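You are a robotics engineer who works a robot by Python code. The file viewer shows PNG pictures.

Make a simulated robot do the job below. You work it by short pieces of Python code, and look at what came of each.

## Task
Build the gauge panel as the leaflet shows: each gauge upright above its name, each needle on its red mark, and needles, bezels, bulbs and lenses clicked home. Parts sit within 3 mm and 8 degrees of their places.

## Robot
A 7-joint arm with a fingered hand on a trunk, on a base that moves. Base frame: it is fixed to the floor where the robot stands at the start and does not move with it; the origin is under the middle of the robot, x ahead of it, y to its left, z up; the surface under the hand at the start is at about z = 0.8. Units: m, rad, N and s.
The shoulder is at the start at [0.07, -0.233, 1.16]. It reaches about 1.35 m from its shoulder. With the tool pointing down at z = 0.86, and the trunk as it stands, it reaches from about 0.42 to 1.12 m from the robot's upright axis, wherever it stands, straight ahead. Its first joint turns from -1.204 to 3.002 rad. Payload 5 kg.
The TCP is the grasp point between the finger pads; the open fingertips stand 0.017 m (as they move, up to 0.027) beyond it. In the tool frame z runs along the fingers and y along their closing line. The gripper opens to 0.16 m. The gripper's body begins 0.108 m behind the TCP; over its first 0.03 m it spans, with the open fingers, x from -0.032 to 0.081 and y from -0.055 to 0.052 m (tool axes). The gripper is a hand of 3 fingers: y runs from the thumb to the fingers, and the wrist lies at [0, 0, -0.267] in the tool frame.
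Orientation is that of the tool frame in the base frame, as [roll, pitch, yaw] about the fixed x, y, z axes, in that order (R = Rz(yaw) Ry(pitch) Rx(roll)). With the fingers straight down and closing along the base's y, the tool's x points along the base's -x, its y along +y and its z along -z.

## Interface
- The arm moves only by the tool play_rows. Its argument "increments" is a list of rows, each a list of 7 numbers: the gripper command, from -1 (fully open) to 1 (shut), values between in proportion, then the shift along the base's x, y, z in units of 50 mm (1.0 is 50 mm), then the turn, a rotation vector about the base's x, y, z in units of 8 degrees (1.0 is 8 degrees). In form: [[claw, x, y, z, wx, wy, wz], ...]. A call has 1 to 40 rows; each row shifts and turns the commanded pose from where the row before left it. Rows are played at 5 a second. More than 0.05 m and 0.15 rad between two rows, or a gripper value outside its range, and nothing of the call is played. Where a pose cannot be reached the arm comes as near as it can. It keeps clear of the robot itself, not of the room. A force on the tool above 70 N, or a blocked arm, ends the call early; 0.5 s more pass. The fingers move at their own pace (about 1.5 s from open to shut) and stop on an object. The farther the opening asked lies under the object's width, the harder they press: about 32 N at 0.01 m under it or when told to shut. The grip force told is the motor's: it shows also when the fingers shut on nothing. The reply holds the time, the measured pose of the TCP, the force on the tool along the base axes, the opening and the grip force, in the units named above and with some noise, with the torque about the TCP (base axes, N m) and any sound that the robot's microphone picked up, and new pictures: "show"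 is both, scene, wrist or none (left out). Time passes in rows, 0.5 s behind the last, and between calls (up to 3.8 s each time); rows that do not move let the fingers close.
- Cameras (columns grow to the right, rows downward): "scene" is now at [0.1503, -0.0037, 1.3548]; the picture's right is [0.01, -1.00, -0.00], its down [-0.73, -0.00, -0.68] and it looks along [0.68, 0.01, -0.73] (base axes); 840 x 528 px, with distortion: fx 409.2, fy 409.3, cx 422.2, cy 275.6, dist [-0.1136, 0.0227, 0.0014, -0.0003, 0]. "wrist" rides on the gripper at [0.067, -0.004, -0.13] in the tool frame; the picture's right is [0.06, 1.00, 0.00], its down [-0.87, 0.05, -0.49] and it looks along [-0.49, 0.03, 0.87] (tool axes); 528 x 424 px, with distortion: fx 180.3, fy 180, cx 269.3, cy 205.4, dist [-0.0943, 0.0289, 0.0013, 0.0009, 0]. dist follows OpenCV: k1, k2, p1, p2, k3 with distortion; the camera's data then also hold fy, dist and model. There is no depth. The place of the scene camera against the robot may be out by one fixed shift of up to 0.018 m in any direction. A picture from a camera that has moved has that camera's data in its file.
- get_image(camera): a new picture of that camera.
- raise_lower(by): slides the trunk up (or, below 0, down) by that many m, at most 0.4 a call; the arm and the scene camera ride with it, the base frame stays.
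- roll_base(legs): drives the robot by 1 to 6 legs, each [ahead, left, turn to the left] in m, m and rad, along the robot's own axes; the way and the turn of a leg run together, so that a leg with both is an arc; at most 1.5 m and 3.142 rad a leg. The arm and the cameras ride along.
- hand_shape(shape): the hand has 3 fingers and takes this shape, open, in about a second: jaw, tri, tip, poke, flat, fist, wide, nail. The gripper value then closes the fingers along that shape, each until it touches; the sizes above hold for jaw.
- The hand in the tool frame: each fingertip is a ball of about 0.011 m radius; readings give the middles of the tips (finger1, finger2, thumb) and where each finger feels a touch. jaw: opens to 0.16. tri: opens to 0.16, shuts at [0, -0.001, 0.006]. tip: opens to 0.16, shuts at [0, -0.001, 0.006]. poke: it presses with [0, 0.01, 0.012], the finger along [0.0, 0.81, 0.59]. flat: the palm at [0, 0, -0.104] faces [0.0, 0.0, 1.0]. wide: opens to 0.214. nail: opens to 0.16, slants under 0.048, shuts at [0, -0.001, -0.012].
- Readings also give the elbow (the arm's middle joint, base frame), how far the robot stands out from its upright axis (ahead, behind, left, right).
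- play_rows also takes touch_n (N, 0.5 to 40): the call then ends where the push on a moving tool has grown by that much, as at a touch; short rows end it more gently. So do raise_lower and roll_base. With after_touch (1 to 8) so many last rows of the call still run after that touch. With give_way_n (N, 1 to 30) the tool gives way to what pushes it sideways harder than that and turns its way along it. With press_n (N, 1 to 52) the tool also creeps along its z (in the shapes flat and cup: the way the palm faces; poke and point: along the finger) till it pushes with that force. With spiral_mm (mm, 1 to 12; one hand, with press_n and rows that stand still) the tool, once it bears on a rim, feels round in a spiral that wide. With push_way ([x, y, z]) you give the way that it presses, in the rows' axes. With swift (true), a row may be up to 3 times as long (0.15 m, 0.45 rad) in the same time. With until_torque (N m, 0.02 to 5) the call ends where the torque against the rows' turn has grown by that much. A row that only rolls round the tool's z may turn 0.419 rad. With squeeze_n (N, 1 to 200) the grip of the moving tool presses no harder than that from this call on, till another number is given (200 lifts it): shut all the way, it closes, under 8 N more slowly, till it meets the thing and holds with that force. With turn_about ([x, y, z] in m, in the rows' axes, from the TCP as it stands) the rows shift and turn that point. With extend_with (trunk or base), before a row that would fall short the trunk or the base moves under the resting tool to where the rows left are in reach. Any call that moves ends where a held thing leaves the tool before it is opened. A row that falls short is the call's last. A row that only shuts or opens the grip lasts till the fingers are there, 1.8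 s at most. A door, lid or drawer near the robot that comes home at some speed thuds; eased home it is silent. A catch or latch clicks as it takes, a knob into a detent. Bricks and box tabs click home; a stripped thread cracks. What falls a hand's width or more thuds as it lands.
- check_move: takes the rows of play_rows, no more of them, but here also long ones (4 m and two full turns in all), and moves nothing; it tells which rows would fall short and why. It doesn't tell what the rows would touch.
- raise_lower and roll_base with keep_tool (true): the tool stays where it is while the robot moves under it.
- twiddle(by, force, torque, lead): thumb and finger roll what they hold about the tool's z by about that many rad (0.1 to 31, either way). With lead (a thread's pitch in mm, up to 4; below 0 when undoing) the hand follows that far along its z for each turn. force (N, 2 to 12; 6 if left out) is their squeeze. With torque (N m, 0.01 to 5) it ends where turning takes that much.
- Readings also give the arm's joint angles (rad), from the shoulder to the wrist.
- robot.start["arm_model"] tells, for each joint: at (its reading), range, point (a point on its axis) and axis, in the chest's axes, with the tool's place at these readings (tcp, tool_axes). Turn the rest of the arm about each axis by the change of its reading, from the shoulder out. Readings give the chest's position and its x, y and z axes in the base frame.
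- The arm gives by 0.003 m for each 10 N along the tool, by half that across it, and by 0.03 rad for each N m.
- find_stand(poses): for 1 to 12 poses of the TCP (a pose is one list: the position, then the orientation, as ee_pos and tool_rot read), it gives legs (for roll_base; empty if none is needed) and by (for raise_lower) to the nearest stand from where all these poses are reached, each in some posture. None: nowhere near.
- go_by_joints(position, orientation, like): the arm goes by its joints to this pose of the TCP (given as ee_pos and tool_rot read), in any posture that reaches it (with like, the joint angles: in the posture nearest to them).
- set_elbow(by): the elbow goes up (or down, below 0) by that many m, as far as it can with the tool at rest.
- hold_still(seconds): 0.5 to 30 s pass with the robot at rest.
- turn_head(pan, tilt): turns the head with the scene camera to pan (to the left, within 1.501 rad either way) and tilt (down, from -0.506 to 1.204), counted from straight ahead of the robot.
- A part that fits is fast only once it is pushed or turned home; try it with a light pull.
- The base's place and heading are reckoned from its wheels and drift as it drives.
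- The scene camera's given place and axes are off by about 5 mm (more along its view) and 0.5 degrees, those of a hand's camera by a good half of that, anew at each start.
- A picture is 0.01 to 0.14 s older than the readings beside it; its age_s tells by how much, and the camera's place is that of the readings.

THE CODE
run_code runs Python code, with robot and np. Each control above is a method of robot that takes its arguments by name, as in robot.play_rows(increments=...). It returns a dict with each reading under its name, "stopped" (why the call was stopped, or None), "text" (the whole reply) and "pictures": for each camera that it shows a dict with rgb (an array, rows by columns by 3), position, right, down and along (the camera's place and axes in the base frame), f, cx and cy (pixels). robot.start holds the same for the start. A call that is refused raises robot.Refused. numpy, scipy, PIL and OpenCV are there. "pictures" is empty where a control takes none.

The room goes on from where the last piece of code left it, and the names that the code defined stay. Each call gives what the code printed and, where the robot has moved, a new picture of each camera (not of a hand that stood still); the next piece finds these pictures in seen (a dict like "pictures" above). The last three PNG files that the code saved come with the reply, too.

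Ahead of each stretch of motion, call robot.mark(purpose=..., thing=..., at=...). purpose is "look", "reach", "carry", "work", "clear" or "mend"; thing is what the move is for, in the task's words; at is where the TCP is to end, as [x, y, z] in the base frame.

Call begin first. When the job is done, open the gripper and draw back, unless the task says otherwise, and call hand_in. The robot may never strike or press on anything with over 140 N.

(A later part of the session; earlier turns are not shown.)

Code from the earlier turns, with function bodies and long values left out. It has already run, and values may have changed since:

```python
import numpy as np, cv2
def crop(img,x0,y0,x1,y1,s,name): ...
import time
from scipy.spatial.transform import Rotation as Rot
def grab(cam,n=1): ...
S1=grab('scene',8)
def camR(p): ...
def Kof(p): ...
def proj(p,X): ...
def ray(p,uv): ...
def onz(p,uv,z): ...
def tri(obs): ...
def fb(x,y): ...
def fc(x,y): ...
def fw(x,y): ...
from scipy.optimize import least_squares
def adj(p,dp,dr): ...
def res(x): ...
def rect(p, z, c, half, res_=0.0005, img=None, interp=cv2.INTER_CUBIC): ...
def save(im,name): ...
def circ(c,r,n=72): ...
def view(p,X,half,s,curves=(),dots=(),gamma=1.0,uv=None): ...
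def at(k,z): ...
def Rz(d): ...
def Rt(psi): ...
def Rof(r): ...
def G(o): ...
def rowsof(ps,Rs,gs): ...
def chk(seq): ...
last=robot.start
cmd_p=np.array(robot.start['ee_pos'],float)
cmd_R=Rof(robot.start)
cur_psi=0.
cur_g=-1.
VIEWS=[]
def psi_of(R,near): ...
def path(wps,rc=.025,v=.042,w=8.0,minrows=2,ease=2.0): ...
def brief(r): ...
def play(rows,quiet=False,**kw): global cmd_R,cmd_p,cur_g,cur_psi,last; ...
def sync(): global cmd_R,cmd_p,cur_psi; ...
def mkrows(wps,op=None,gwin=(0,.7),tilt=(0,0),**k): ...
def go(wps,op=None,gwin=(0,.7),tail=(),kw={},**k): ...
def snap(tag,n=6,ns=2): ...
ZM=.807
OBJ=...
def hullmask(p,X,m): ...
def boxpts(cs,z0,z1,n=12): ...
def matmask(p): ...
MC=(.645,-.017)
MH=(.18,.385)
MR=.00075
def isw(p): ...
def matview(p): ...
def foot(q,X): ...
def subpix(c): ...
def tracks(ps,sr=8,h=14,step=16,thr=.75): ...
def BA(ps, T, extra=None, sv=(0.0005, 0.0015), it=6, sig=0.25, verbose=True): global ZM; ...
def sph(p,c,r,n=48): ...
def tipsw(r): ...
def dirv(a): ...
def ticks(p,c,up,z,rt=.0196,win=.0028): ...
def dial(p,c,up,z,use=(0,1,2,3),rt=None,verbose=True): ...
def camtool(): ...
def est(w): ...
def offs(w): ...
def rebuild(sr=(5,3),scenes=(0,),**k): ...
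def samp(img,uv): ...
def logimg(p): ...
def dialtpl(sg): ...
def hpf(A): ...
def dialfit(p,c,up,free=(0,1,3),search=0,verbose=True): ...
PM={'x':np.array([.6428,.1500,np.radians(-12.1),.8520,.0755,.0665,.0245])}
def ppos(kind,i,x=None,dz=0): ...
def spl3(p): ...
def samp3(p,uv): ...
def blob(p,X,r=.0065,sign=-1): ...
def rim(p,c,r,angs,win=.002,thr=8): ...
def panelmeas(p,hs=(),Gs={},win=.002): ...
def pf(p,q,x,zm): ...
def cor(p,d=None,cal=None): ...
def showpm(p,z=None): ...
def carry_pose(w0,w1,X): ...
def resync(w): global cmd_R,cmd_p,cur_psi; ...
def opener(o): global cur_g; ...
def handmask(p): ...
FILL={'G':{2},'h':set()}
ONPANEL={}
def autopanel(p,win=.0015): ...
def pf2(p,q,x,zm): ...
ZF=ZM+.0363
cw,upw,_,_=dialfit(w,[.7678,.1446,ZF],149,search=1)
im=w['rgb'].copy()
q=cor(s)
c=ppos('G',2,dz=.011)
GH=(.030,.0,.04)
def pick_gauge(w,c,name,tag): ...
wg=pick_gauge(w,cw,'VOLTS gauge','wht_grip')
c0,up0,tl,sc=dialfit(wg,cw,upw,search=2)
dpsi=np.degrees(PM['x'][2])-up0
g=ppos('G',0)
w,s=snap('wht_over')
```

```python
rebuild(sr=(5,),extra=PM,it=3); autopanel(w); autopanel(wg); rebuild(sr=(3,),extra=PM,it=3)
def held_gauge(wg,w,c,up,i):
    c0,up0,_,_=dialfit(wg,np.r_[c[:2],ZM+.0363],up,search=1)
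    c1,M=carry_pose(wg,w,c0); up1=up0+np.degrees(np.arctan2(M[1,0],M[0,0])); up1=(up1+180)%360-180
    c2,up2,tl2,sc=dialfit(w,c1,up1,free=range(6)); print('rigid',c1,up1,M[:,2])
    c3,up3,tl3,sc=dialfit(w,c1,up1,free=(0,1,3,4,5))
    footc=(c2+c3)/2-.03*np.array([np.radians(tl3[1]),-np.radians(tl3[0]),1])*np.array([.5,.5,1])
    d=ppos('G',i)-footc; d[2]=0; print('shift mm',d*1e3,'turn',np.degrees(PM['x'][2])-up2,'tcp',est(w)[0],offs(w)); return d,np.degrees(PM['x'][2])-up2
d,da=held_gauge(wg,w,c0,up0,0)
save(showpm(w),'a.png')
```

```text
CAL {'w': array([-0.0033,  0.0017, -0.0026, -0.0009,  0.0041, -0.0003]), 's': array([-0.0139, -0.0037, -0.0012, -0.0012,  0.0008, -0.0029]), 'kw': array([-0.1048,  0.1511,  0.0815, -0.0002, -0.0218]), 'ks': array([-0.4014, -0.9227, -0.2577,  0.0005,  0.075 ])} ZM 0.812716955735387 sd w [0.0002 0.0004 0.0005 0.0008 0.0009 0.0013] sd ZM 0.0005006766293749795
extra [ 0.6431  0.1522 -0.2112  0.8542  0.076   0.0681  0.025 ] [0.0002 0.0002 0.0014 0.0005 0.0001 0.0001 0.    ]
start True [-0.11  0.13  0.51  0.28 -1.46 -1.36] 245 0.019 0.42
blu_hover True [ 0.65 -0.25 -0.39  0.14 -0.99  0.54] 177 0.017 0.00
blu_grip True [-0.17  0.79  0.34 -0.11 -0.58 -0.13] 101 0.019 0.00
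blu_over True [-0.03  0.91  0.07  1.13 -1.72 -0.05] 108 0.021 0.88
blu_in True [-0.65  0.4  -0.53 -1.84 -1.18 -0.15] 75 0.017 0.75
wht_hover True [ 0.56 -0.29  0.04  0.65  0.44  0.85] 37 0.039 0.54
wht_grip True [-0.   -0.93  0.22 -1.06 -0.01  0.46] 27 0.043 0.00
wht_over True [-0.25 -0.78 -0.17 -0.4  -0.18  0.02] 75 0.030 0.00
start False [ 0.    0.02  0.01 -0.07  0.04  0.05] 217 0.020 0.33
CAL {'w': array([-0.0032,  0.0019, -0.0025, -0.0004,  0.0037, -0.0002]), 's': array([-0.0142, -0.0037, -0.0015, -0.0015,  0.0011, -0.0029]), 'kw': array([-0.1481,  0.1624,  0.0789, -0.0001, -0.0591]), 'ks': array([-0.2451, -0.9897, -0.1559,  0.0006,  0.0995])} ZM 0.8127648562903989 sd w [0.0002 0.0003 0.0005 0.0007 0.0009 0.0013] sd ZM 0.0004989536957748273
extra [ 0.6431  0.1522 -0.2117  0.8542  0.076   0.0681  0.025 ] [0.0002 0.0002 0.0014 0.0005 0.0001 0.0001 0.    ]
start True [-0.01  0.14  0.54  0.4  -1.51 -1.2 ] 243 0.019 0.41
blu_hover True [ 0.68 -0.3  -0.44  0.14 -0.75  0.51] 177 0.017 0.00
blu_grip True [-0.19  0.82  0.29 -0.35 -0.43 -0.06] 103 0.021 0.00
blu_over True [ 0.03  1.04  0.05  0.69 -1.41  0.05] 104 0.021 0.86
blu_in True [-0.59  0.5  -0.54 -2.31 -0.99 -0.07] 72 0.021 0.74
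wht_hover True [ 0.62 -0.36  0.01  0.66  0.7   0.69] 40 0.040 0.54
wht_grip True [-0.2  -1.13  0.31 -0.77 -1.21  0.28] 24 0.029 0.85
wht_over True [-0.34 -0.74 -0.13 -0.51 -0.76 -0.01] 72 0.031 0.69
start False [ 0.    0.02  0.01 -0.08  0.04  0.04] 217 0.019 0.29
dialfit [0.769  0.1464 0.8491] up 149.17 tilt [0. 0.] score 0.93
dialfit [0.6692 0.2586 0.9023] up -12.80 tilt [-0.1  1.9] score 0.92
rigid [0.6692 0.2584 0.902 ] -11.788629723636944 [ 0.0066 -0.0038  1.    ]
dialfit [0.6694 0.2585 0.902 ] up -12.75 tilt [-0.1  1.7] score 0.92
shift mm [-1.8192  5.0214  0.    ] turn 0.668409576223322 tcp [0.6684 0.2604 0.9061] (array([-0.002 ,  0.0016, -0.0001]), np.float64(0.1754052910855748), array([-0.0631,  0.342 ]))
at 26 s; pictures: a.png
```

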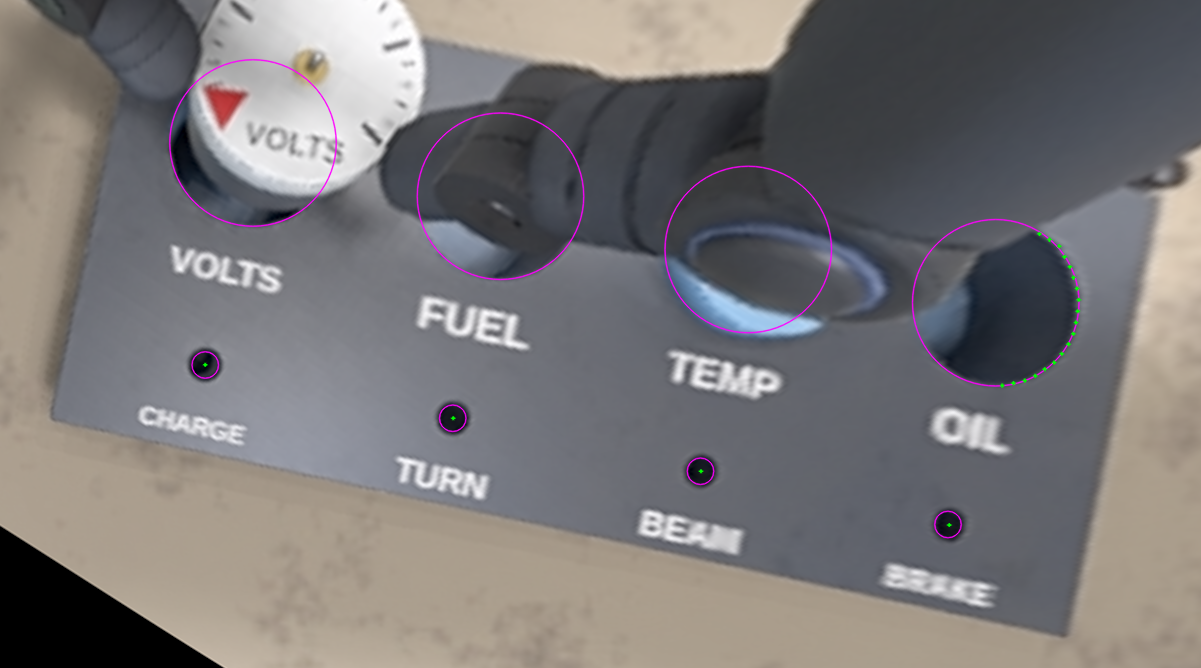

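```python
PC=(.612,.158); PH=(.105,.175); PR=.0004
def panelview(p):
    q=cor(p); z=PM['x'][3]
    if 'pmask' not in p: pm=p.get('pm'); autopanel(p); p['pm']=pm if pm is not None else p['pm']
    g=np.log(p['avg'].mean(2)+5).astype(np.float32); mk=p['pmask'].copy(); mk[:3]=0;mk[-3:]=0;mk[:,:3]=0;mk[:,-3:]=0
    im=rect(q,z,PC,PH,PR,img=g); m=rect(q,z,PC,PH,PR,img=mk,interp=cv2.INTER_NEAREST).astype(np.float32)
    nx,ny=m.shape; X=PC[0]+PH[0]-np.arange(nx)[:,None]*PR-PM['x'][0]; Y=PC[1]+PH[1]-np.arange(ny)[None]*PR-PM['x'][1]
    a=PM['x'][2]; U=X*np.cos(a)+Y*np.sin(a); Lf=-X*np.sin(a)+Y*np.cos(a)
    m*=((np.abs(Lf)<.150)&(((U<-.029)&(U>-.058))|((U<-.077)&(U>-.102))))
    hp=lambda s:cv2.GaussianBlur(im*m,(0,0),s)/(cv2.GaussianBlur(m,(0,0),s)+1e-4)
    return ((hp(2)-hp(10))*m).astype(np.float32),m
def footmap(q,c,h,r,z):
    nx=int(round(2*h[0]/r))+1; ny=int(round(2*h[1]/r))+1; ii=np.linspace(0,nx-1,20); jj=np.linspace(0,ny-1,30)
    F=np.array([[min(9,foot(q,np.array([c[0]+h[0]-i*r,c[1]+h[1]-j*r,z]))) for j in jj] for i in ii],np.float32)
    return cv2.resize(np.nan_to_num(F,nan=9).clip(.5,9),(ny,nx))
MOS={}
def addmos(p):
    q=cor(p)
    for k,(f,c,h,r,z) in {'mat':(matview,MC,MH,MR,ZM),'panel':(panelview,PC,PH,PR,PM['x'][3])}.items():
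        im,m=f(p); wt=cv2.blur(cv2.erode(m,np.ones((3,3),np.uint8)),(3,3))*m/footmap(q,c,h,r,z)**4
        a,b=MOS.get(k,(0,0)); MOS[k]=(a+im*wt,b+wt)
def makemos():
    MOS.clear()
    for p in [v[0] for v in VIEWS]+[S1]: addmos(p)
def loc(p,srs=(6,3),verbose=True,usepanel=True):
    p.setdefault('d',np.zeros(6)); near=isw(p)
    for sr in srs:
        q=cor(p); X3=[];UV=[];SG=[]
        for k,(f,c,h,r,z,hh,st,s2,fm) in {'mat':(matview,MC,MH,MR,ZM,14,14,sr,3.),'panel':(panelview,PC,PH,PR,PM['x'][3],16,14,int(sr*1.8),1.7)}.items():
            if k=='panel' and not(usepanel and near): continue
            a,b=MOS[k]; ref=(a/(b+1e-9)).astype(np.float32); im,m=f(p); nx,ny=m.shape
            ok=cv2.blur(m*(b>1e-3).astype(np.float32),(2*hh+1,2*hh+1))>.93
            for i in range(hh+s2,nx-hh-s2,st):
                for j in range(hh+s2,ny-hh-s2,st):
                    if not ok[i,j]: continue
                    t=ref[i-hh:i+hh+1,j-hh:j+hh+1]; X=np.array([c[0]+h[0]-i*r,c[1]+h[1]-j*r,z])
                    if t.std()<(.012 if k=='mat' else .1) or foot(q,X)>fm: continue
                    s_=subpix(cv2.matchTemplate(im[i-hh-s2:i+hh+s2+1,j-hh-s2:j+hh+s2+1],t,cv2.TM_CCOEFF_NORMED))
                    if s_ and s_[1]>.8: X3.append(X); UV.append(proj(q,X-np.r_[(s_[0]-s2)*r,0])[0]); SG.append(.1 if k=='mat' else .2)
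        if near and sr==srs[-1] and usepanel: autopanel(p)
        X3=np.array(X3).reshape(-1,3); UV=np.array(UV).reshape(-1,2); SG=np.array(SG)[:,None]
        def f(d):
            q=cor(p,d*1e-3); return np.r_[((proj(q,X3)-UV)/SG).ravel() if len(X3) else [],pf(p,q,PM['x'],ZM),d[:3]/1.,d[3:]/1.5]
        o=least_squares(f,p['d']*1e3,loss='cauchy' if sr==srs[-1] else 'soft_l1',f_scale=2); p['d']=o.x*1e-3
    C=np.linalg.inv(o.jac.T@o.jac)
    if verbose: print('loc',p['tag'],'d',o.x.round(2),'n mat/text/holes',(SG==.1).sum(),(SG==.2).sum(),len(p.get('pm',[])),'med res %.2f'%np.median(np.abs(o.fun)),'sd',np.sqrt(np.diag(C))[:3].round(2))
    return p
makemos()
save(128+MOS['panel'][0]/(MOS['panel'][1]+1e-9)*200,'b.png')
loc(w)
p0=cmd_p.copy()
robot.mark(purpose='carry',thing='VOLTS gauge',at=[.667,.264,.874])
dd=np.array([-.0020,.0051,0])
r=go([(p0+dd+[0,0,-.003],cur_psi+.7),(p0+dd+[0,0,-.009],cur_psi+.7)],v=.005,rc=.003,ease=1,tilt=(0,-.8))
w,s=snap('wht_near'); w['held']=GH; loc(w)
d,da=held_gauge(wg,w,c0,up0,0)
```

```text
loc wht_over d [-0.43 -0.65 -0.22 -0.83 -1.04  0.1 ] n mat/text/holes 104 100 23 med res 0.38 sd [0.06 0.03 0.03]
t 27.3 pos [0.6662 0.2668 0.8979] err mm [ 1.8 -0.4  0.9] psi -35.50 tilt [-0.08 -0.37] F [0.4, -0.8, -1.0] M [0.02, 0.0, 0.0] gap 0.0456 ff 10.8 stop None
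    fingertips: [[0.0144, 0.028, 0.0066], [-0.0153, 0.0317, 0.0059], [-0.0001, -0.0357, 0.0042]] | touch: [[0.0111, 0.0219, 0.0062], [-0.0119, 0.0237, 0.006], [0.0001, -0.0266, 0.0067]] | joint angles: [1.981, -0.094, -1.862, 1.595, -1.23, 0.387, 2.32] | joints allow a turn about the tool's z of: [0.698, -3.491]
loc wht_near d [-0.26 -1.23 -0.22 -0.48  0.16  0.59] n mat/text/holes 86 99 26 med res 0.55 sd [0.06 0.03 0.04]
dialfit [0.769  0.1464 0.8491] up 149.17 tilt [0. 0.] score 0.93
dialfit [0.6673 0.2641 0.8936] up -12.38 tilt [-0.1  1.1] score 0.92
rigid [0.6672 0.2638 0.8934] -11.33749416756001 [-0.0082 -0.0037  1.    ]
dialfit [0.6674 0.264  0.8934] up -12.35 tilt [-0.1  1. ] score 0.92
shift mm [-0.0583 -0.4214  0.    ] turn 0.2480440084485096 tcp [0.6663 0.2659 0.8975] (array([-0.0019,  0.0013, -0.0005]), np.float64(0.41267501146617036), array([-0.0755, -0.4913]))
at 27 s; pictures: scene, wrist, b.png
```

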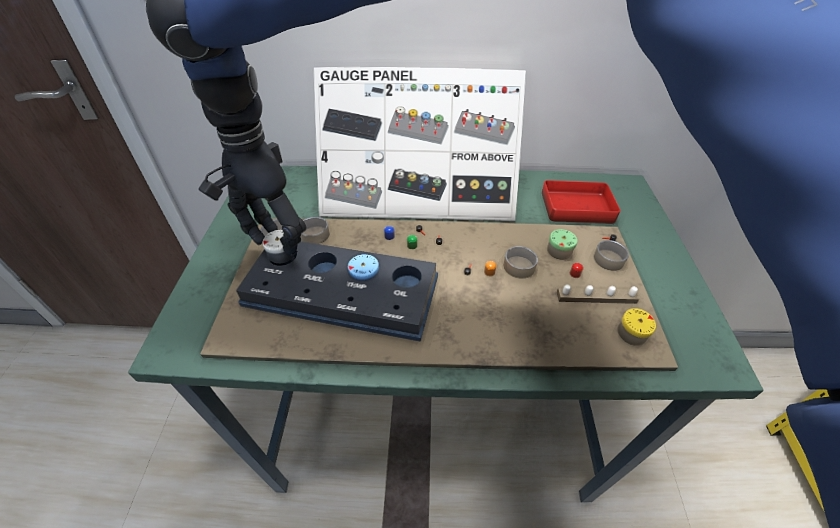

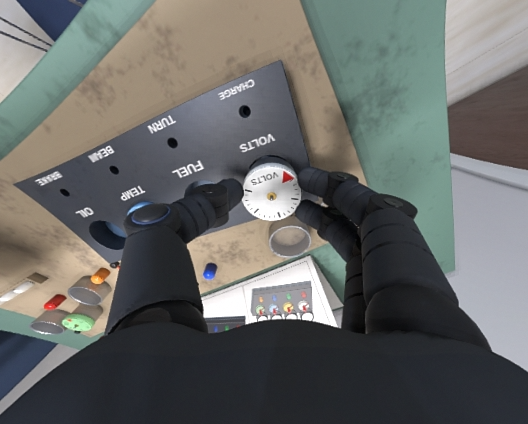

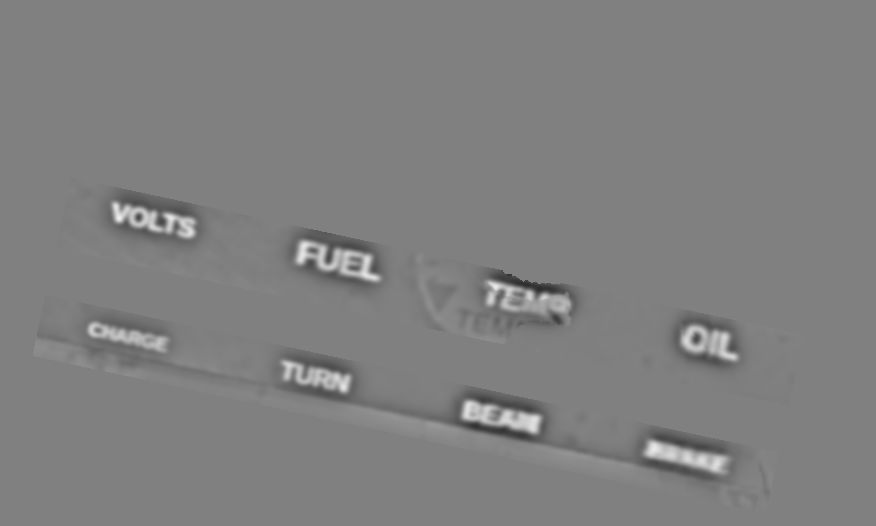

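```python
for i in (2,3,4):
    p=VIEWS[i][0]; p['held']=GH; p.pop('pmask',None)
def panelview(p):
    q=cor(p); z=PM['x'][3]
    if 'pmask' not in p: pm=p.get('pm'); autopanel(p); p['pm']=pm if pm is not None else p['pm']
    g=np.log(p['avg'].mean(2)+5).astype(np.float32); mk=p['pmask'].copy(); mk[:3]=0;mk[-3:]=0;mk[:,:3]=0;mk[:,-3:]=0
    im=rect(q,z,PC,PH,PR,img=g); m=rect(q,z,PC,PH,PR,img=mk,interp=cv2.INTER_NEAREST).astype(np.float32)
    nx,ny=m.shape; X=PC[0]+PH[0]-np.arange(nx)[:,None]*PR-PM['x'][0]; Y=PC[1]+PH[1]-np.arange(ny)[None]*PR-PM['x'][1]
    a=PM['x'][2]; U=X*np.cos(a)+Y*np.sin(a); Lf=-X*np.sin(a)+Y*np.cos(a)
    m*=((np.abs(Lf)<.148)&(((U<-.029)&(U>-.058))|((U<-.076)&(U>-.0955))))
    hp=lambda s:cv2.GaussianBlur(im*m,(0,0),s)/(cv2.GaussianBlur(m,(0,0),s)+1e-4)
    return ((hp(2)-hp(10))*m).astype(np.float32),m
def stopsync(r,rows):
    # after a touch stop the command lies where the tool got to
    global cmd_p
    if r['stopped']: print('STOPPED')
def lower_gauge(w,d,da,name,i,z=.8732):
    e=est(w)[0]; p0=cmd_p.copy(); dz=z-e[2]
    robot.mark(purpose='carry',thing=name,at=[float(ppos('G',i)[0]),float(ppos('G',i)[1]),z])
    e0=Rot.from_matrix(cmd_R@Rt(cur_psi).T).as_rotvec(degrees=True)[:2]
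    zs=max(e[2]-.8985,.002)
    return go([(p0+d+[0,0,-zs],cur_psi+da),(p0+d+[0,0,dz],cur_psi+da)],v=.005,rc=.002,ease=1,tilt=e0,kw=dict(touch_n=3.5))
r=lower_gauge(w,d*.7,0,'VOLTS gauge',0)
assert r['ee_pos'][2]<.876
if r['stopped']: cmd_p[2]=r['ee_pos'][2]
FILL['G'].add(0)
robot.mark(purpose='clear',thing='VOLTS gauge',at=[.667,.264,.90])
r=play(opener(.058))
cy=np.array([.5327,-.3315,ZF])
robot.mark(purpose='reach',thing='FUEL gauge',at=[.533,-.3315,.852])
r=go([((cmd_p[0],cmd_p[1],.925),cur_psi),((cy[0],cy[1],.935),-75),((cy[0],cy[1],.89),-75)],op=.070,gwin=(.3,.8),rc=.025,v=.045)
w,s=snap('yel_hover'); loc(w); crop(w['rgb'],0,0,528,424,2.5,'a.png')
cy,upy,_,_=dialfit(w,cy,163.4,search=2); print(offs(w))
loc(s); dialfit(s,ppos('G',0,dz=.011),-12,search=2); dialfit(s,ppos('G',2,dz=.011),-12,search=2); print(ppos('G',0),ppos('G',2))
```

```text
t 28.9 pos [0.6653 0.266  0.8724] err mm [ 1.  -0.9 -0.3] psi -35.61 tilt [ 0.09 -0.42] F [0.6, -0.3, -1.3] M [0.02, 0.01, 0.0] gap 0.045 ff 11.7 stop None
    fingertips: [[0.0144, 0.028, 0.0066], [-0.0153, 0.0317, 0.0059], [-0.0001, -0.0357, 0.0042]] | touch: [[0.0108, 0.0214, 0.0066], [-0.0117, 0.0251, 0.0059], [0.0005, -0.0272, 0.0071]] | joint angles: [1.948, -0.096, -1.876, 1.6, -1.218, 0.353, 2.325] | joints allow a turn about the tool's z of: [0.698, -3.491]
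t 30.1 pos [0.6651 0.266  0.8726] err mm [ 0.8 -0.9 -0.1] psi -35.61 tilt [ 0.09 -0.42] F [-0.1, -0.3, -1.2] M [0.02, 0.01, 0.02] gap 0.0582 ff 0.1 stop None
    mean force: [0.54, -0.26, -0.14] | fingertips: [[0.0147, 0.0392, 0.0062], [-0.0155, 0.0391, 0.0057], [-0.0001, -0.0417, 0.0041]] | joint angles: [1.948, -0.096, -1.876, 1.6, -1.218, 0.353, 2.323] | joints allow a turn about the tool's z of: [0.698, -3.491]
t 34.9 pos [ 0.5357 -0.3325  0.891 ] err mm [ 3. -1.  1.] psi -75.44 tilt [-0.19  0.28] F [0.3, -0.3, 1.0] M [0.0, 0.02, 0.01] gap 0.07 ff 0.0 stop None
    fingertips: [[0.0149, 0.0454, 0.0059], [-0.0149, 0.0459, 0.0068], [-0.0001, -0.0477, 0.0043]] | joint angles: [2.271, 1.011, -2.201, 2.368, -1.318, 0.232, 2.588] | joints allow a turn about the tool's z of: [0.349, -5.585]
loc yel_hover d [ 0.41  0.28 -0.51 -1.66  0.6   0.18] n mat/text/holes 81 0 0 med res 0.44 sd [0.12 0.19 0.1 ]
dialfit [ 0.5316 -0.333   0.8492] up 163.03 tilt [0. 0.] score 0.93
(array([-0.0025,  0.0025, -0.0009]), np.float64(0.40663628464501755), array([-0.3061,  0.2525]))
loc yel_hover d [ 0.07 -0.14  0.03  0.03  0.06  0.05] n mat/text/holes 311 0 0 med res 0.26 sd [0.18 0.19 0.14]
dialfit [0.6664 0.2631 0.8652] up -11.38 tilt [0. 0.] score 0.78
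dialfit [0.6346 0.1151 0.8652] up -14.98 tilt [0. 0.] score 0.76
[0.667  0.2636 0.8542] [0.6351 0.115  0.8542]
at 35 s; pictures: scene, wrist, a.png
```

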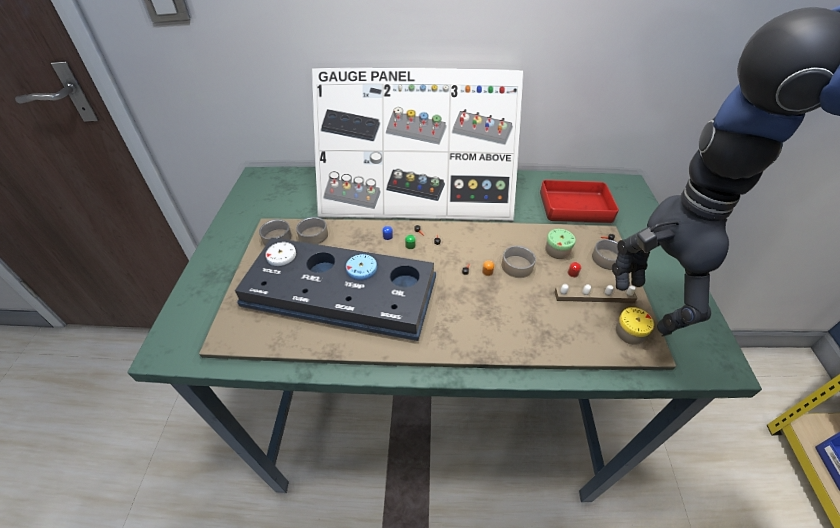

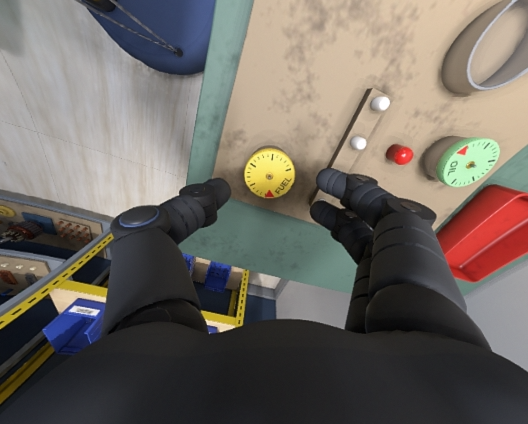

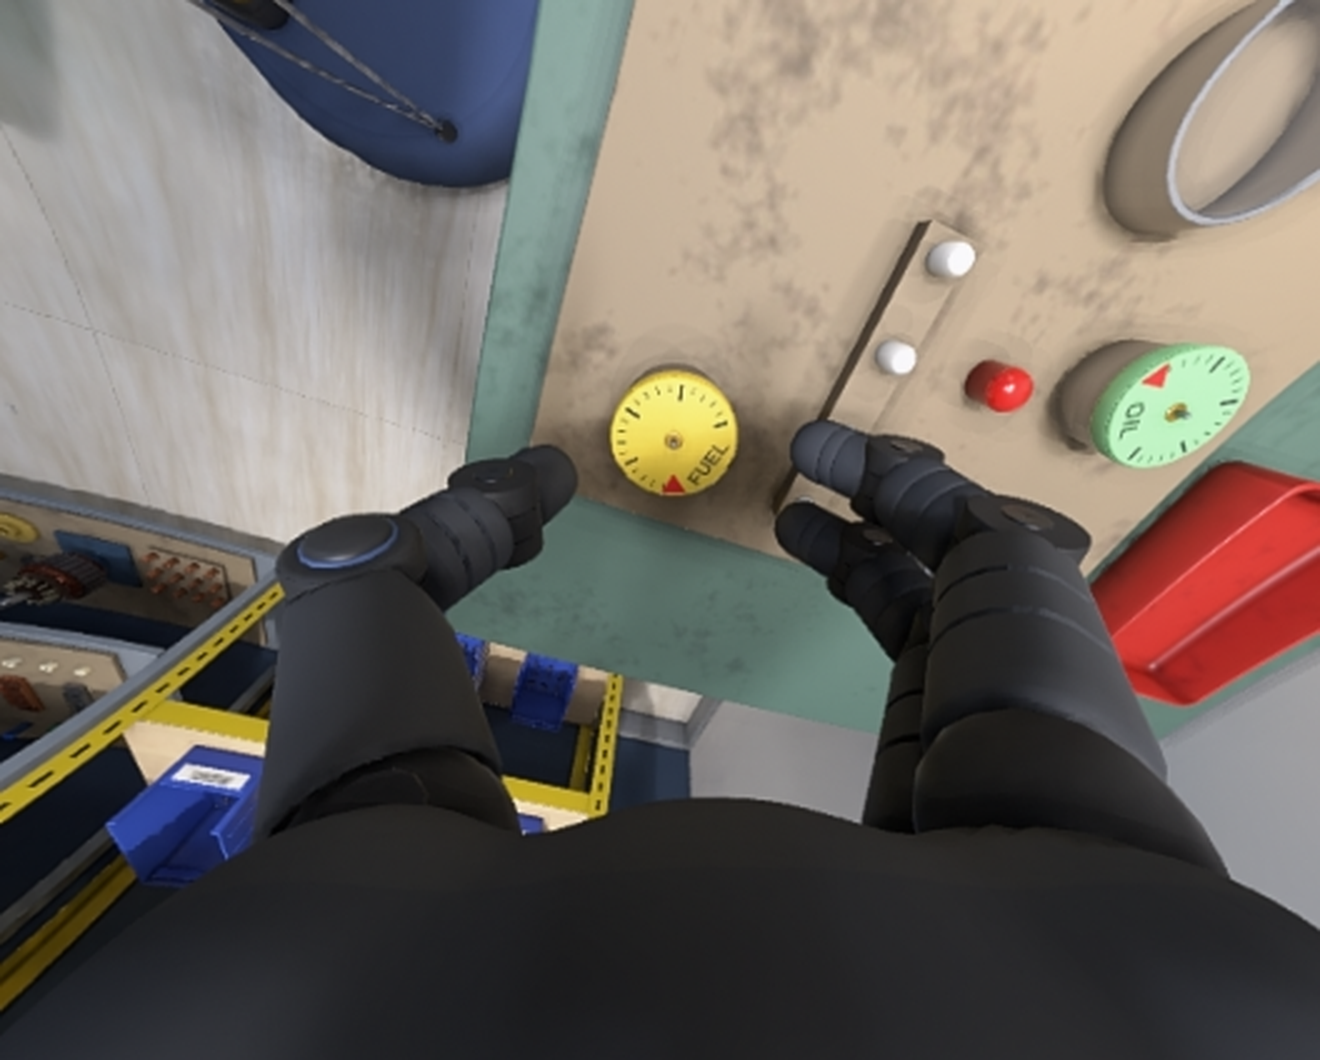

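```python
def pick_gauge(w,c,name,tag):
    global cmd_p
    cmd_p=est(w)[0]; tgt=np.r_[c[:2],ZF+.0018]
    e0=Rot.from_matrix(cmd_R@Rt(cur_psi).T).as_rotvec(degrees=True)[:2]
    robot.mark(purpose='reach',thing=name,at=list(map(float,tgt)))
    go([(tgt+[0,0,.022],cur_psi),(tgt,cur_psi)],op=.063,v=.02,rc=.008,gwin=(0,.6),tilt=e0-offs(w)[2])
    play([[1,0,0,0,0,0,0]],squeeze_n=12)
    w,s=snap(tag); w['held']=GH; loc(w); return w
def keep_tilt(): return Rot.from_matrix(cmd_R@Rt(cur_psi).T).as_rotvec(degrees=True)[:2]
wg=pick_gauge(w,cy,'FUEL gauge','yel_grip')
c0,up0,tl,sc=dialfit(wg,cy,upy,search=2); dialfit(wg,c0,up0,free=range(6))
assert sc>.8 and last['finger_force']>8 and .042<last['finger_gap']<.05
dpsi=(np.degrees(PM['x'][2])-up0)%360; g=ppos('G',1); print(dpsi,g,offs(wg))
robot.mark(purpose='carry',thing='FUEL gauge',at=[float(g[0]),float(g[1]),.874])
r=go([((cmd_p[0],cmd_p[1],.885),cur_psi),((cmd_p[0]+.005,cmd_p[1]+.04,.935),cur_psi+18),((g[0],g[1],.94),cur_psi+dpsi),((g[0],g[1],.904),cur_psi+dpsi)],rc=[.03,.03,.02],w=8.2,tilt=keep_tilt())
OBJ.pop('yel')
w,s=snap('yel_over'); w['held']=GH; loc(w); d,da=held_gauge(wg,w,c0,up0,1)
```

```text
t 36.4 pos [ 0.533  -0.3291  0.8515] err mm [1.4 3.9 0.5] psi -75.26 tilt [ 0.09 -0.13] F [-0.3, -0.1, -0.5] M [-0.01, -0.01, 0.03] gap 0.0635 ff 0.1 stop None
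    fingertips: [[0.0147, 0.0422, 0.0061], [-0.015, 0.0429, 0.0053], [0.0005, -0.0437, 0.0042]] | joint angles: [2.208, 1.011, -2.227, 2.375, -1.274, 0.15, 2.595] | joints allow a turn about the tool's z of: [0.349, -5.585]
t 37.9 pos [ 0.5331 -0.329   0.851 ] err mm [ 1.5  4.  -0. ] psi -75.26 tilt [ 0.09 -0.13] F [-0.5, 0.2, 0.8] M [-0.04, -0.01, 0.03] gap 0.0466 ff 11.9 stop None
    mean force: [0.03, -0.06, -0.04] | fingertips: [[0.0145, 0.0293, 0.0056], [-0.0149, 0.031, 0.006], [0.0, -0.036, 0.0048]] | touch: [[0.0105, 0.0218, 0.0053], [-0.012, 0.0229, 0.006], [-0.0003, -0.0274, 0.0053]] | joint angles: [2.208, 1.011, -2.227, 2.375, -1.274, 0.15, 2.595] | joints allow a turn about the tool's z of: [0.349, -5.585]
loc yel_grip d [ 1.5  -1.3  -1.29 -1.04  1.34 -0.77] n mat/text/holes 67 0 0 med res 0.62 sd [0.08 0.11 0.09]
dialfit [ 0.5311 -0.3334  0.8492] up 163.20 tilt [0. 0.] score 0.93
dialfit [ 0.531  -0.3331  0.85  ] up 163.02 tilt [-0.3  0.5] score 0.94
184.66923701319098 [0.6511 0.1893 0.8542] (array([-0.0013, -0.0023, -0.0001]), np.float64(0.3639938781110459), array([0.1107, 0.0304]))
t 44.1 pos [0.6509 0.1907 0.9037] err mm [-0.2  1.4 -0.3] psi 109.35 tilt [ 0.16 -0.46] F [-0.1, 0.3, -0.7] M [0.02, 0.02, 0.01] gap 0.0439 ff 11.8 stop None
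    fingertips: [[0.0147, 0.0278, 0.0061], [-0.015, 0.0297, 0.0063], [0.0, -0.0363, 0.0046]] | touch: [[0.0098, 0.0213, 0.0061], [-0.012, 0.0228, 0.0063], [0.0005, -0.0262, 0.0056]] | joint angles: [2.171, -0.021, -2.072, 1.799, -0.939, 0.461, -0.089] | joints allow a turn about the tool's z of: [3.142, -2.967]
loc yel_over d [ 0.04  0.75 -0.55 -1.8  -2.65 -0.51] n mat/text/holes 48 42 13 med res 0.62 sd [0.17 0.16 0.04]
dialfit [ 0.5312 -0.3335  0.8491] up 163.20 tilt [0. 0.] score 0.93
dialfit [0.6517 0.1937 0.9004] up -12.65 tilt [-0.3 -0.4] score 0.91
rigid [0.6522 0.1935 0.9008] -12.027101061544244 [-0.0094 -0.0057  0.9999]
dialfit [0.6518 0.1935 0.9008] up -12.57 tilt [-0.5 -0.3] score 0.91
shift mm [-0.7839 -4.1545  0.    ] turn 0.5212932497189602 tcp [0.6508 0.1907 0.9029] (array([ 0.0003, -0.0014,  0.0011]), np.float64(0.2681490876159529), array([ 0.2073, -0.5837]))
at 44 s; pictures: scene, wrist
```

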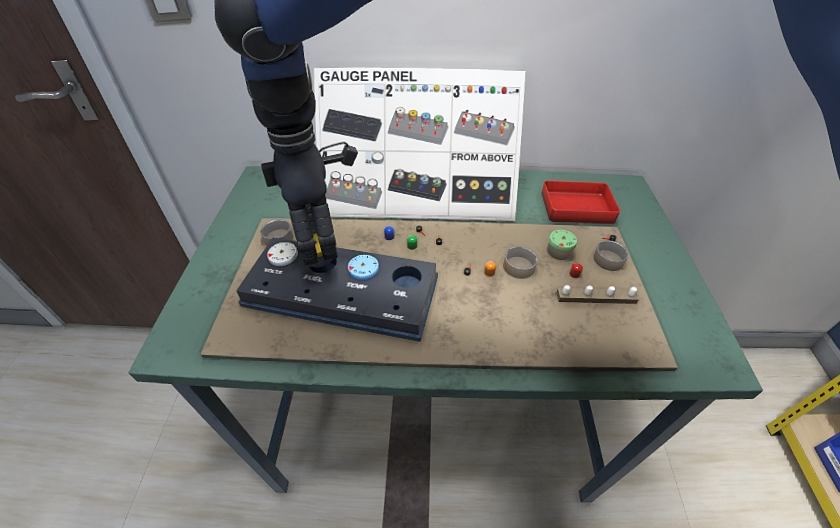

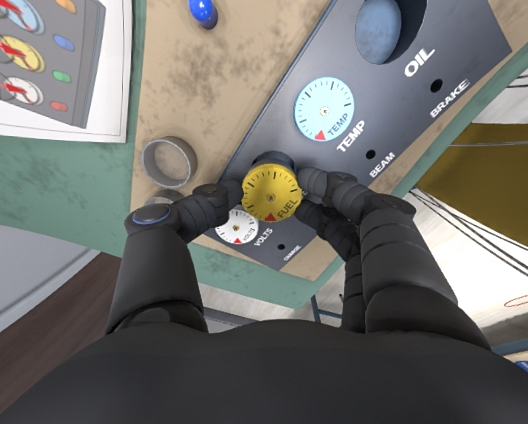

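```python
t0=time.time(); rebuild(sr=(3,),extra=PM,it=4,sv=(.0007,.0015)); makemos(); print(time.time()-t0); ZF=ZM+.0363
print(camtool())
d,da=held_gauge(wg,w,c0,up0,1)
dialfit(w,ppos('G',2,dz=.011),-14,free=(0,1,2,3),search=1); print(ppos('G',2))
def near_gauge(w,d,da,name,i,tag):
    p0=cmd_p.copy(); dz=.8970-est(w)[0][2]
    robot.mark(purpose='carry',thing=name,at=[float(ppos('G',i)[0]),float(ppos('G',i)[1]),.873])
    go([(p0+d+[0,0,dz*.4],cur_psi+da),(p0+d+[0,0,dz],cur_psi+da)],v=.005,rc=.003,ease=1,tilt=keep_tilt())
    w,s=snap(tag); w['held']=GH; loc(w); return w
w=near_gauge(w,d,da,'FUEL gauge',1,'yel_near'); d,da=held_gauge(wg,w,c0,up0,1)
```

```text
CAL {'w': array([-0.0033,  0.0019, -0.0022,  0.0001,  0.0025,  0.0011]), 's': array([-0.0152, -0.0034, -0.0022, -0.0014,  0.0031, -0.0017]), 'kw': array([-0.1839,  0.1316,  0.0381, -0.0001, -0.1074]), 'ks': array([ 0.0753, -0.5547, -0.1067, -0.001 ,  0.0637])} ZM 0.8127919036898269 sd w [0.0002 0.0004 0.0005 0.0006 0.0007 0.001 ] sd ZM 0.0004974269213654285
extra [ 0.6431  0.1524 -0.2133  0.8542  0.076   0.0681  0.025 ] [0.0002 0.0002 0.0011 0.0005 0.0001 0.0001 0.    ]
start True [-0.25  0.59  0.85  0.35 -1.09 -1.1 ] 244 0.020 0.40
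blu_hover True [ 0.4  -0.05 -0.25 -0.06 -0.72  0.51] 182 0.020 0.00
blu_grip True [-0.52  1.08  0.51 -0.57 -0.52 -0.11] 106 0.020 0.00
blu_over True [ 0.06  1.1   0.24  0.28 -0.71 -0.1 ] 105 0.023 0.91
blu_in True [-0.57  0.53 -0.32 -2.65 -0.33 -0.22] 72 0.023 0.80
wht_hover True [ 0.67 -0.64  0.18  0.58  1.47  0.56] 40 0.041 0.53
wht_grip True [-0.23 -1.45  0.54 -0.73 -0.77  0.14] 24 0.031 0.76
wht_over True [-0.2  -0.37  0.03 -0.45 -0.97  0.03] 101 0.025 0.66
wht_near True [-0.03 -0.97  0.12  0.01  0.18  0.57] 83 0.020 0.82
yel_hover True [-0.24  0.39 -0.3   0.11  0.75  0.48] 63 0.019 0.00
yel_grip True [ 0.69 -0.85 -1.1  -0.78  0.56 -0.27] 56 0.021 0.00
yel_over True [ 0.22  0.6  -0.33 -0.91 -1.38 -0.48] 47 0.014 0.48
start False [ 0.    0.05  0.01 -0.09  0.04 -0.02] 220 0.018 0.29
16.486742973327637
(array([ 0.0665, -0.0046, -0.1294]), array([[ 0.062 , -0.869 , -0.4909],
       [ 0.9981,  0.0543,  0.03  ],
       [ 0.0006, -0.4919,  0.8707]]), array([0.001 , 0.0013, 0.0007]))
dialfit [ 0.5303 -0.3331  0.8491] up 163.13 tilt [0. 0.] score 0.93
dialfit [0.6518 0.194  0.9003] up -12.73 tilt [-0.2 -0.3] score 0.91
rigid [0.6524 0.1937 0.901 ] -12.12849557688375 [-0.0089 -0.007   0.9999]
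dialfit [0.652  0.1936 0.901 ] up -12.69 tilt [-0.4 -0.3] score 0.91
shift mm [-0.8493 -4.2003  0.    ] turn 0.5100310777172812 tcp [0.6508 0.1907 0.9032] (array([ 0.0003, -0.0014,  0.0008]), np.float64(0.26642583657971386), array([ 0.2584, -0.511 ]))
dialfit [0.6354 0.1155 0.8657] up -15.17 tilt [0. 0.] score 0.94
[0.635  0.1152 0.8542]
t 45.1 pos [0.6499 0.1866 0.8982] err mm [-0.3  1.5  0.4] psi 109.98 tilt [ 0.37 -0.51] F [-0.3, 0.3, -0.9] M [0.02, 0.0, -0.02] gap 0.0439 ff 12.0 stop None
    fingertips: [[0.0147, 0.0278, 0.0061], [-0.015, 0.0297, 0.0063], [0.0, -0.0363, 0.0046]] | touch: [[0.0103, 0.0216, 0.0055], [-0.0119, 0.0231, 0.0064], [-0.0001, -0.0267, 0.0048]] | joint angles: [2.164, -0.016, -2.077, 1.808, -0.935, 0.452, -0.096] | joints allow a turn about the tool's z of: [3.142, -3.142]
loc yel_near d [-0.8  -0.18 -0.36 -1.21 -0.36  0.26] n mat/text/holes 65 48 14 med res 0.50 sd [0.11 0.13 0.03]
dialfit [ 0.5303 -0.3331  0.8491] up 163.13 tilt [0. 0.] score 0.93
dialfit [0.6497 0.1897 0.8941] up -12.18 tilt [-0.2 -0.2] score 0.91
rigid [0.6503 0.1893 0.8949] -11.571842391831353 [-0.0075 -0.0069  0.9999]
dialfit [0.6498 0.1893 0.8949] up -12.10 tilt [-0.5 -0.2] score 0.91
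shift mm [1.3284 0.1464 0.    ] turn -0.03870250095668304 tcp [0.6487 0.1863 0.8972] (array([ 0.0015, -0.0012,  0.0006]), np.float64(0.2168719794852052), array([ 0.2611, -0.4368]))
at 45 s; pictures: scene, wrist
```

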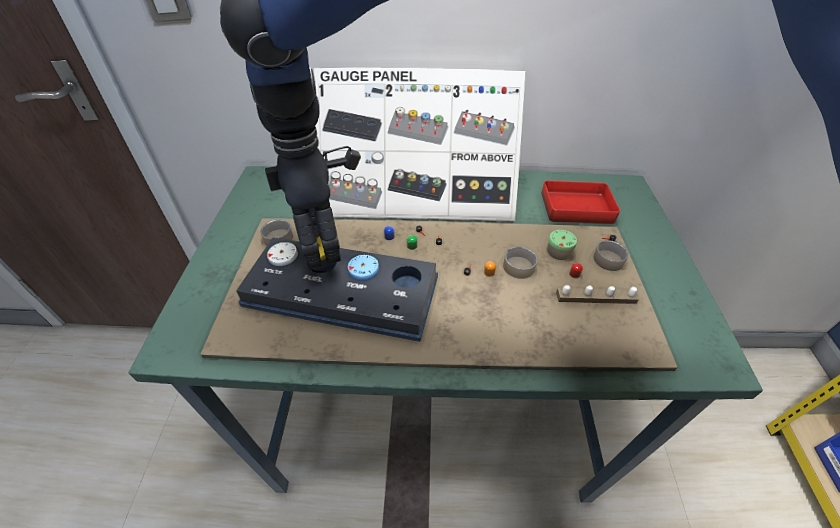

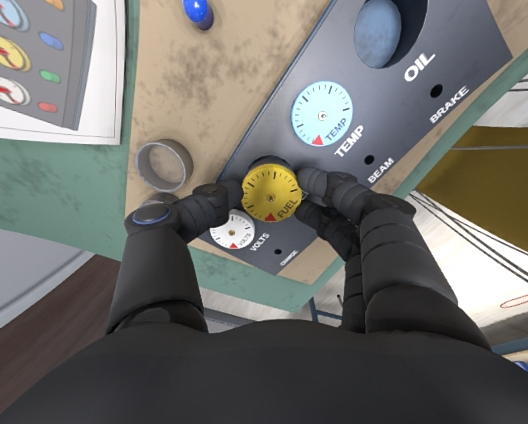

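```python
r=lower_gauge(w,d*.9,0,'FUEL gauge',1,z=.8735)
assert r['ee_pos'][2]<.877
if r['stopped']: cmd_p[2]=r['ee_pos'][2]
FILL['G'].add(1)
robot.mark(purpose='clear',thing='FUEL gauge',at=[.651,.189,.90])
r=play(opener(.057))
cg,upg,_,_=dialfit(VIEWS[9][0],[.7262,-.2522,ZF],30.5,search=3)
robot.mark(purpose='reach',thing='OIL gauge',at=[float(cg[0]),float(cg[1]),.851])
r=go([((cmd_p[0],cmd_p[1],.925),cur_psi),((cg[0],cg[1],.935),106),((cg[0],cg[1],.885),106)],op=.064,gwin=(.3,.8),rc=.025,v=.042,ease=2.5,tilt=keep_tilt())
w,s=snap('grn_hover'); loc(w); crop(w['rgb'],0,0,528,424,2.5,'a.png')
cg,upg,_,_=dialfit(w,cg,upg,search=2); print(offs(w))
loc(s); dialfit(s,ppos('G',1,dz=.0115),-12,search=2); print(ppos('G',1))
```

```text
t 46.4 pos [0.6514 0.1864 0.89  ] err mm [-0.   1.2 15.9] psi 109.98 tilt [ 0.48 -0.47] F [0.6, 1.4, -0.3] M [0.01, 0.02, 0.04] gap 0.0439 ff 11.7 stop stopped in row 4: the force on the tool changed by as much as was asked; the commanded pose now lies on the row's line, as far along as the tool got
    fingertips: [[0.0147, 0.0278, 0.0061], [-0.015, 0.0297, 0.0063], [0.0, -0.0363, 0.0046]] | touch: [[0.0101, 0.0214, 0.0064], [-0.0122, 0.023, 0.0065], [0.0, -0.027, 0.0051]] | joint angles: [2.154, -0.016, -2.08, 1.806, -0.935, 0.442, -0.099] | joints allow a turn about the tool's z of: [3.142, -3.142] | stopped in row 4: the force on the tool changed by as much as was asked; the commanded pose now lies on the row's line, as far along as the tool got
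Traceback (most recent call last):
  File "code29", line 3, in <module>
    assert r['ee_pos'][2]<.877
           ^^^^^^^^^^^^^^^^^^^
AssertionError
at 46 s; pictures: scene, wrist
```

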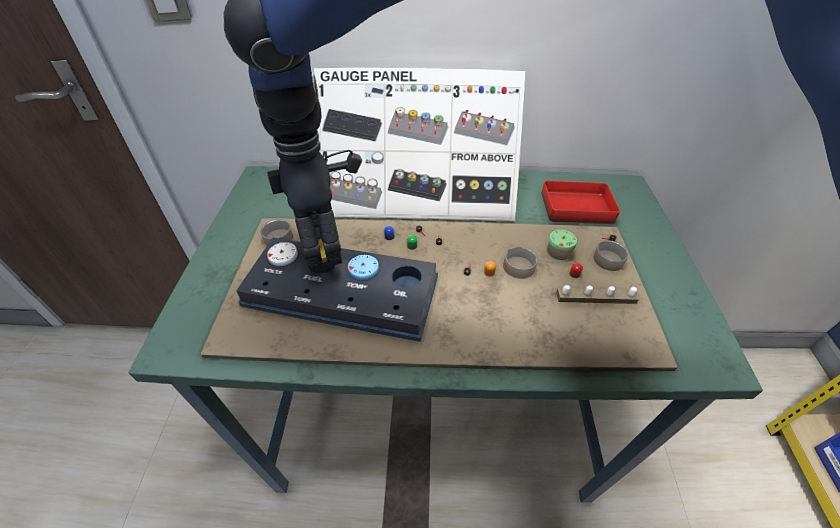

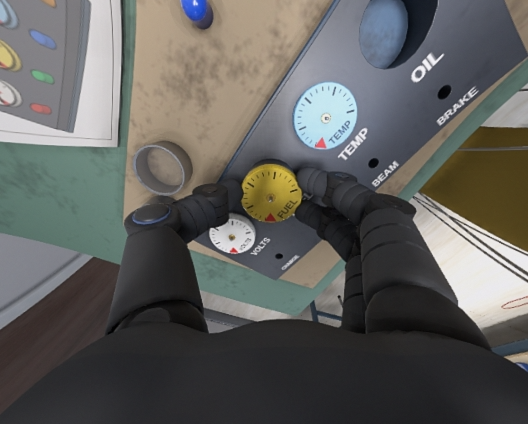

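```python
w,s=snap('yel_stop'); w['held']=GH; loc(w); d,da=held_gauge(wg,w,c0,up0,1)
q=cor(w); c,_,_,_=dialfit(w,ppos('G',1,dz=.033),-12,free=range(6),search=1)
save(view(q,c,45,12,[circ(c,.0255),circ(c-[0,0,.0115],.0255),circ(ppos('G',1),.025),circ(c-[0,0,.0363],.024)],gamma=.6),'a.png')
```

```text
loc yel_stop d [ 0.23  0.83  0.06 -0.72 -1.72  0.36] n mat/text/holes 64 47 13 med res 0.53 sd [0.11 0.12 0.03]
dialfit [ 0.5303 -0.3331  0.8491] up 163.13 tilt [0. 0.] score 0.93
dialfit [0.6514 0.1888 0.8879] up -12.22 tilt [0.5 0.2] score 0.91
rigid [0.6519 0.1885 0.8881] -11.587642472931009 [-0.0083 -0.008   0.9999]
dialfit [0.6515 0.1887 0.8881] up -12.19 tilt [0.4 0.2] score 0.91
shift mm [-0.2917  0.6308  0.    ] turn -0.003668295235778274 tcp [0.6505 0.1856 0.8904] (array([ 0.0009, -0.0004, -0.0164]), np.float64(0.22822719087946552), array([ 0.328 , -0.4887]))
dialfit [0.6514 0.1888 0.8879] up -12.22 tilt [0.5 0.2] score 0.91
at 46 s; pictures: a.png
```

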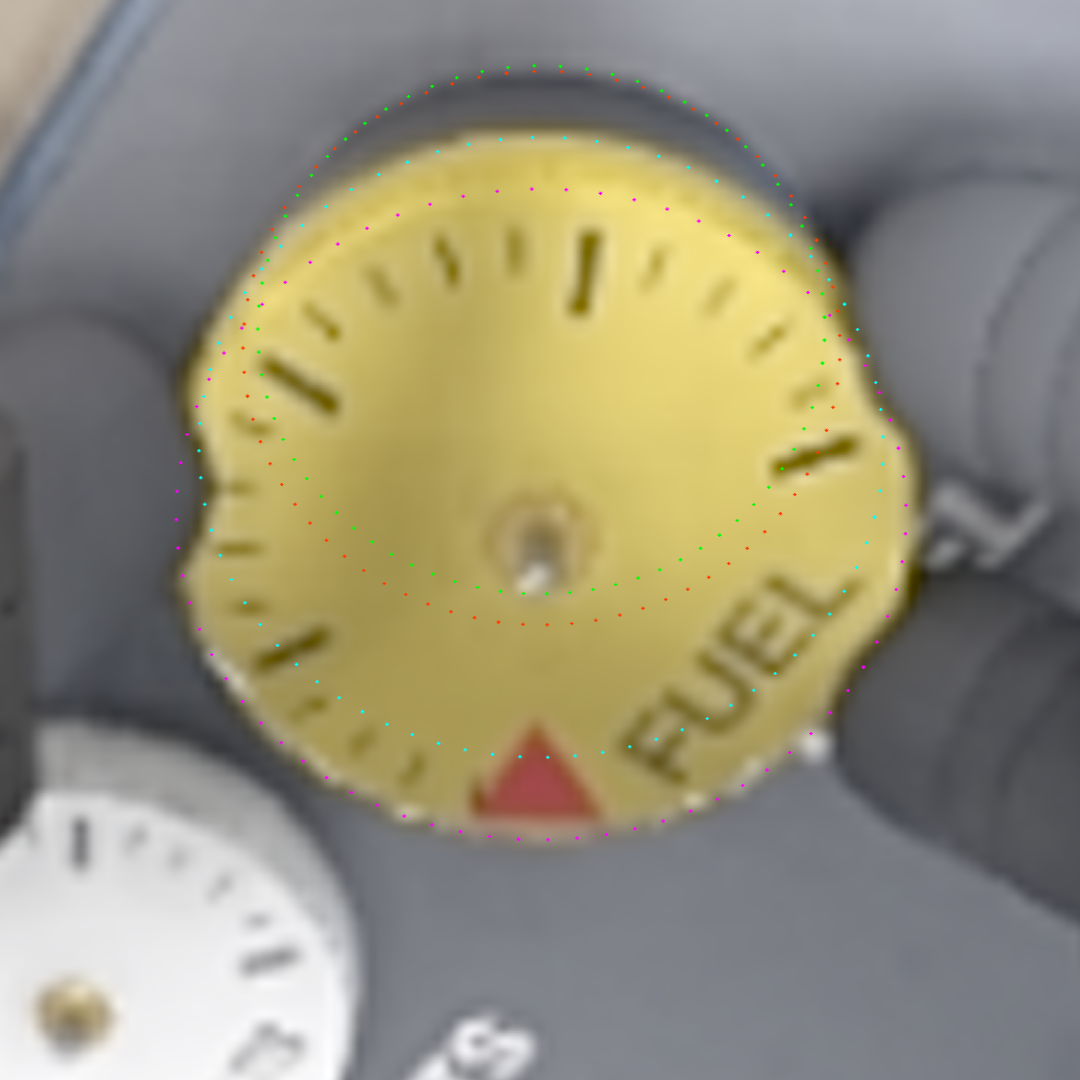

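```python
cmd_p[2]=est(w)[0][2]+.0006
r=lower_gauge(w,d,0,'FUEL gauge',1,z=.8735)
assert r['ee_pos'][2]<.877
if r['stopped']: cmd_p[2]=r['ee_pos'][2]
FILL['G'].add(1)
robot.mark(purpose='clear',thing='FUEL gauge',at=[.651,.189,.90])
r=play(opener(.057))
cg,upg,_,_=dialfit(VIEWS[9][0],[.7262,-.2522,ZF],30.5,search=3)
robot.mark(purpose='reach',thing='OIL gauge',at=[float(cg[0]),float(cg[1]),.851])
r=go([((cmd_p[0],cmd_p[1],.925),cur_psi),((cg[0],cg[1],.935),106),((cg[0],cg[1],.885),106)],op=.064,gwin=(.3,.8),rc=.025,v=.042,ease=2.5,tilt=keep_tilt())
w,s=snap('grn_hover'); loc(w); crop(w['rgb'],0,0,528,424,2.5,'a.png')
cg,upg,_,_=dialfit(w,cg,upg,search=2); print(offs(w))
loc(s); dialfit(s,ppos('G',1,dz=.0115),-12,search=2); print(ppos('G',1))
```

```text
t 47.8 pos [0.6522 0.1862 0.873 ] err mm [ 1.1  0.3 -1.1] psi 109.98 tilt [ 0.48 -0.47] F [0.0, 0.3, 0.1] M [-0.01, 0.0, -0.04] gap 0.0443 ff 12.0 stop None
    fingertips: [[0.0147, 0.0278, 0.0061], [-0.015, 0.0297, 0.0063], [0.0, -0.0363, 0.0046]] | touch: [[0.0105, 0.0208, 0.0059], [-0.0117, 0.0234, 0.0061], [-0.0002, -0.0269, 0.0054]] | joint angles: [2.131, -0.023, -2.089, 1.805, -0.93, 0.417, -0.098] | joints allow a turn about the tool's z of: [3.142, -3.142]
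t 49.1 pos [0.6521 0.1863 0.873 ] err mm [ 1.   0.4 -1.1] psi 109.98 tilt [ 0.48 -0.47] F [0.8, -0.4, -0.5] M [0.02, 0.0, -0.02] gap 0.0568 ff 0.1 stop None
    mean force: [-0.07, 0.03, -0.54] | fingertips: [[0.0155, 0.0377, 0.0058], [-0.0153, 0.0382, 0.0064], [0.0003, -0.0409, 0.0054]] | joint angles: [2.131, -0.023, -2.089, 1.805, -0.93, 0.417, -0.098] | joints allow a turn about the tool's z of: [3.142, -3.142]
dialfit [ 0.7255 -0.2527  0.8491] up 30.66 tilt [0. 0.] score 0.93
t 53.5 pos [ 0.7261 -0.2521  0.8863] err mm [0.6 0.6 1.3] psi 105.80 tilt [ 0.2  -0.28] F [0.3, -0.4, 0.1] M [0.04, -0.03, 0.0] gap 0.0633 ff 0.1 stop None
    fingertips: [[0.0145, 0.0414, 0.0056], [-0.0155, 0.0416, 0.0059], [0.0002, -0.0427, 0.0055]] | joint angles: [2.155, 0.684, -2.222, 1.944, -1.169, 0.311, -0.668] | joints allow a turn about the tool's z of: [3.665, -2.269]
loc grn_hover d [0.51 0.58 0.33 1.09 0.41 1.15] n mat/text/holes 77 0 0 med res 0.29 sd [0.18 0.21 0.16]
dialfit [ 0.726  -0.2524  0.8491] up 30.80 tilt [0. 0.] score 0.94
(array([-0.    , -0.0001, -0.001 ]), np.float64(0.10608305303247789), array([ 0.17  , -0.2272]))
loc grn_hover d [ 0.18  0.12  0.21 -0.24  0.35 -0.11] n mat/text/holes 310 0 0 med res 0.27 sd [0.19 0.19 0.14]
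dialfit [0.6509 0.1895 0.8657] up -11.54 tilt [0. 0.] score 0.79
[0.6511 0.1895 0.8542]
at 53 s; pictures: scene, wrist, a.png
```

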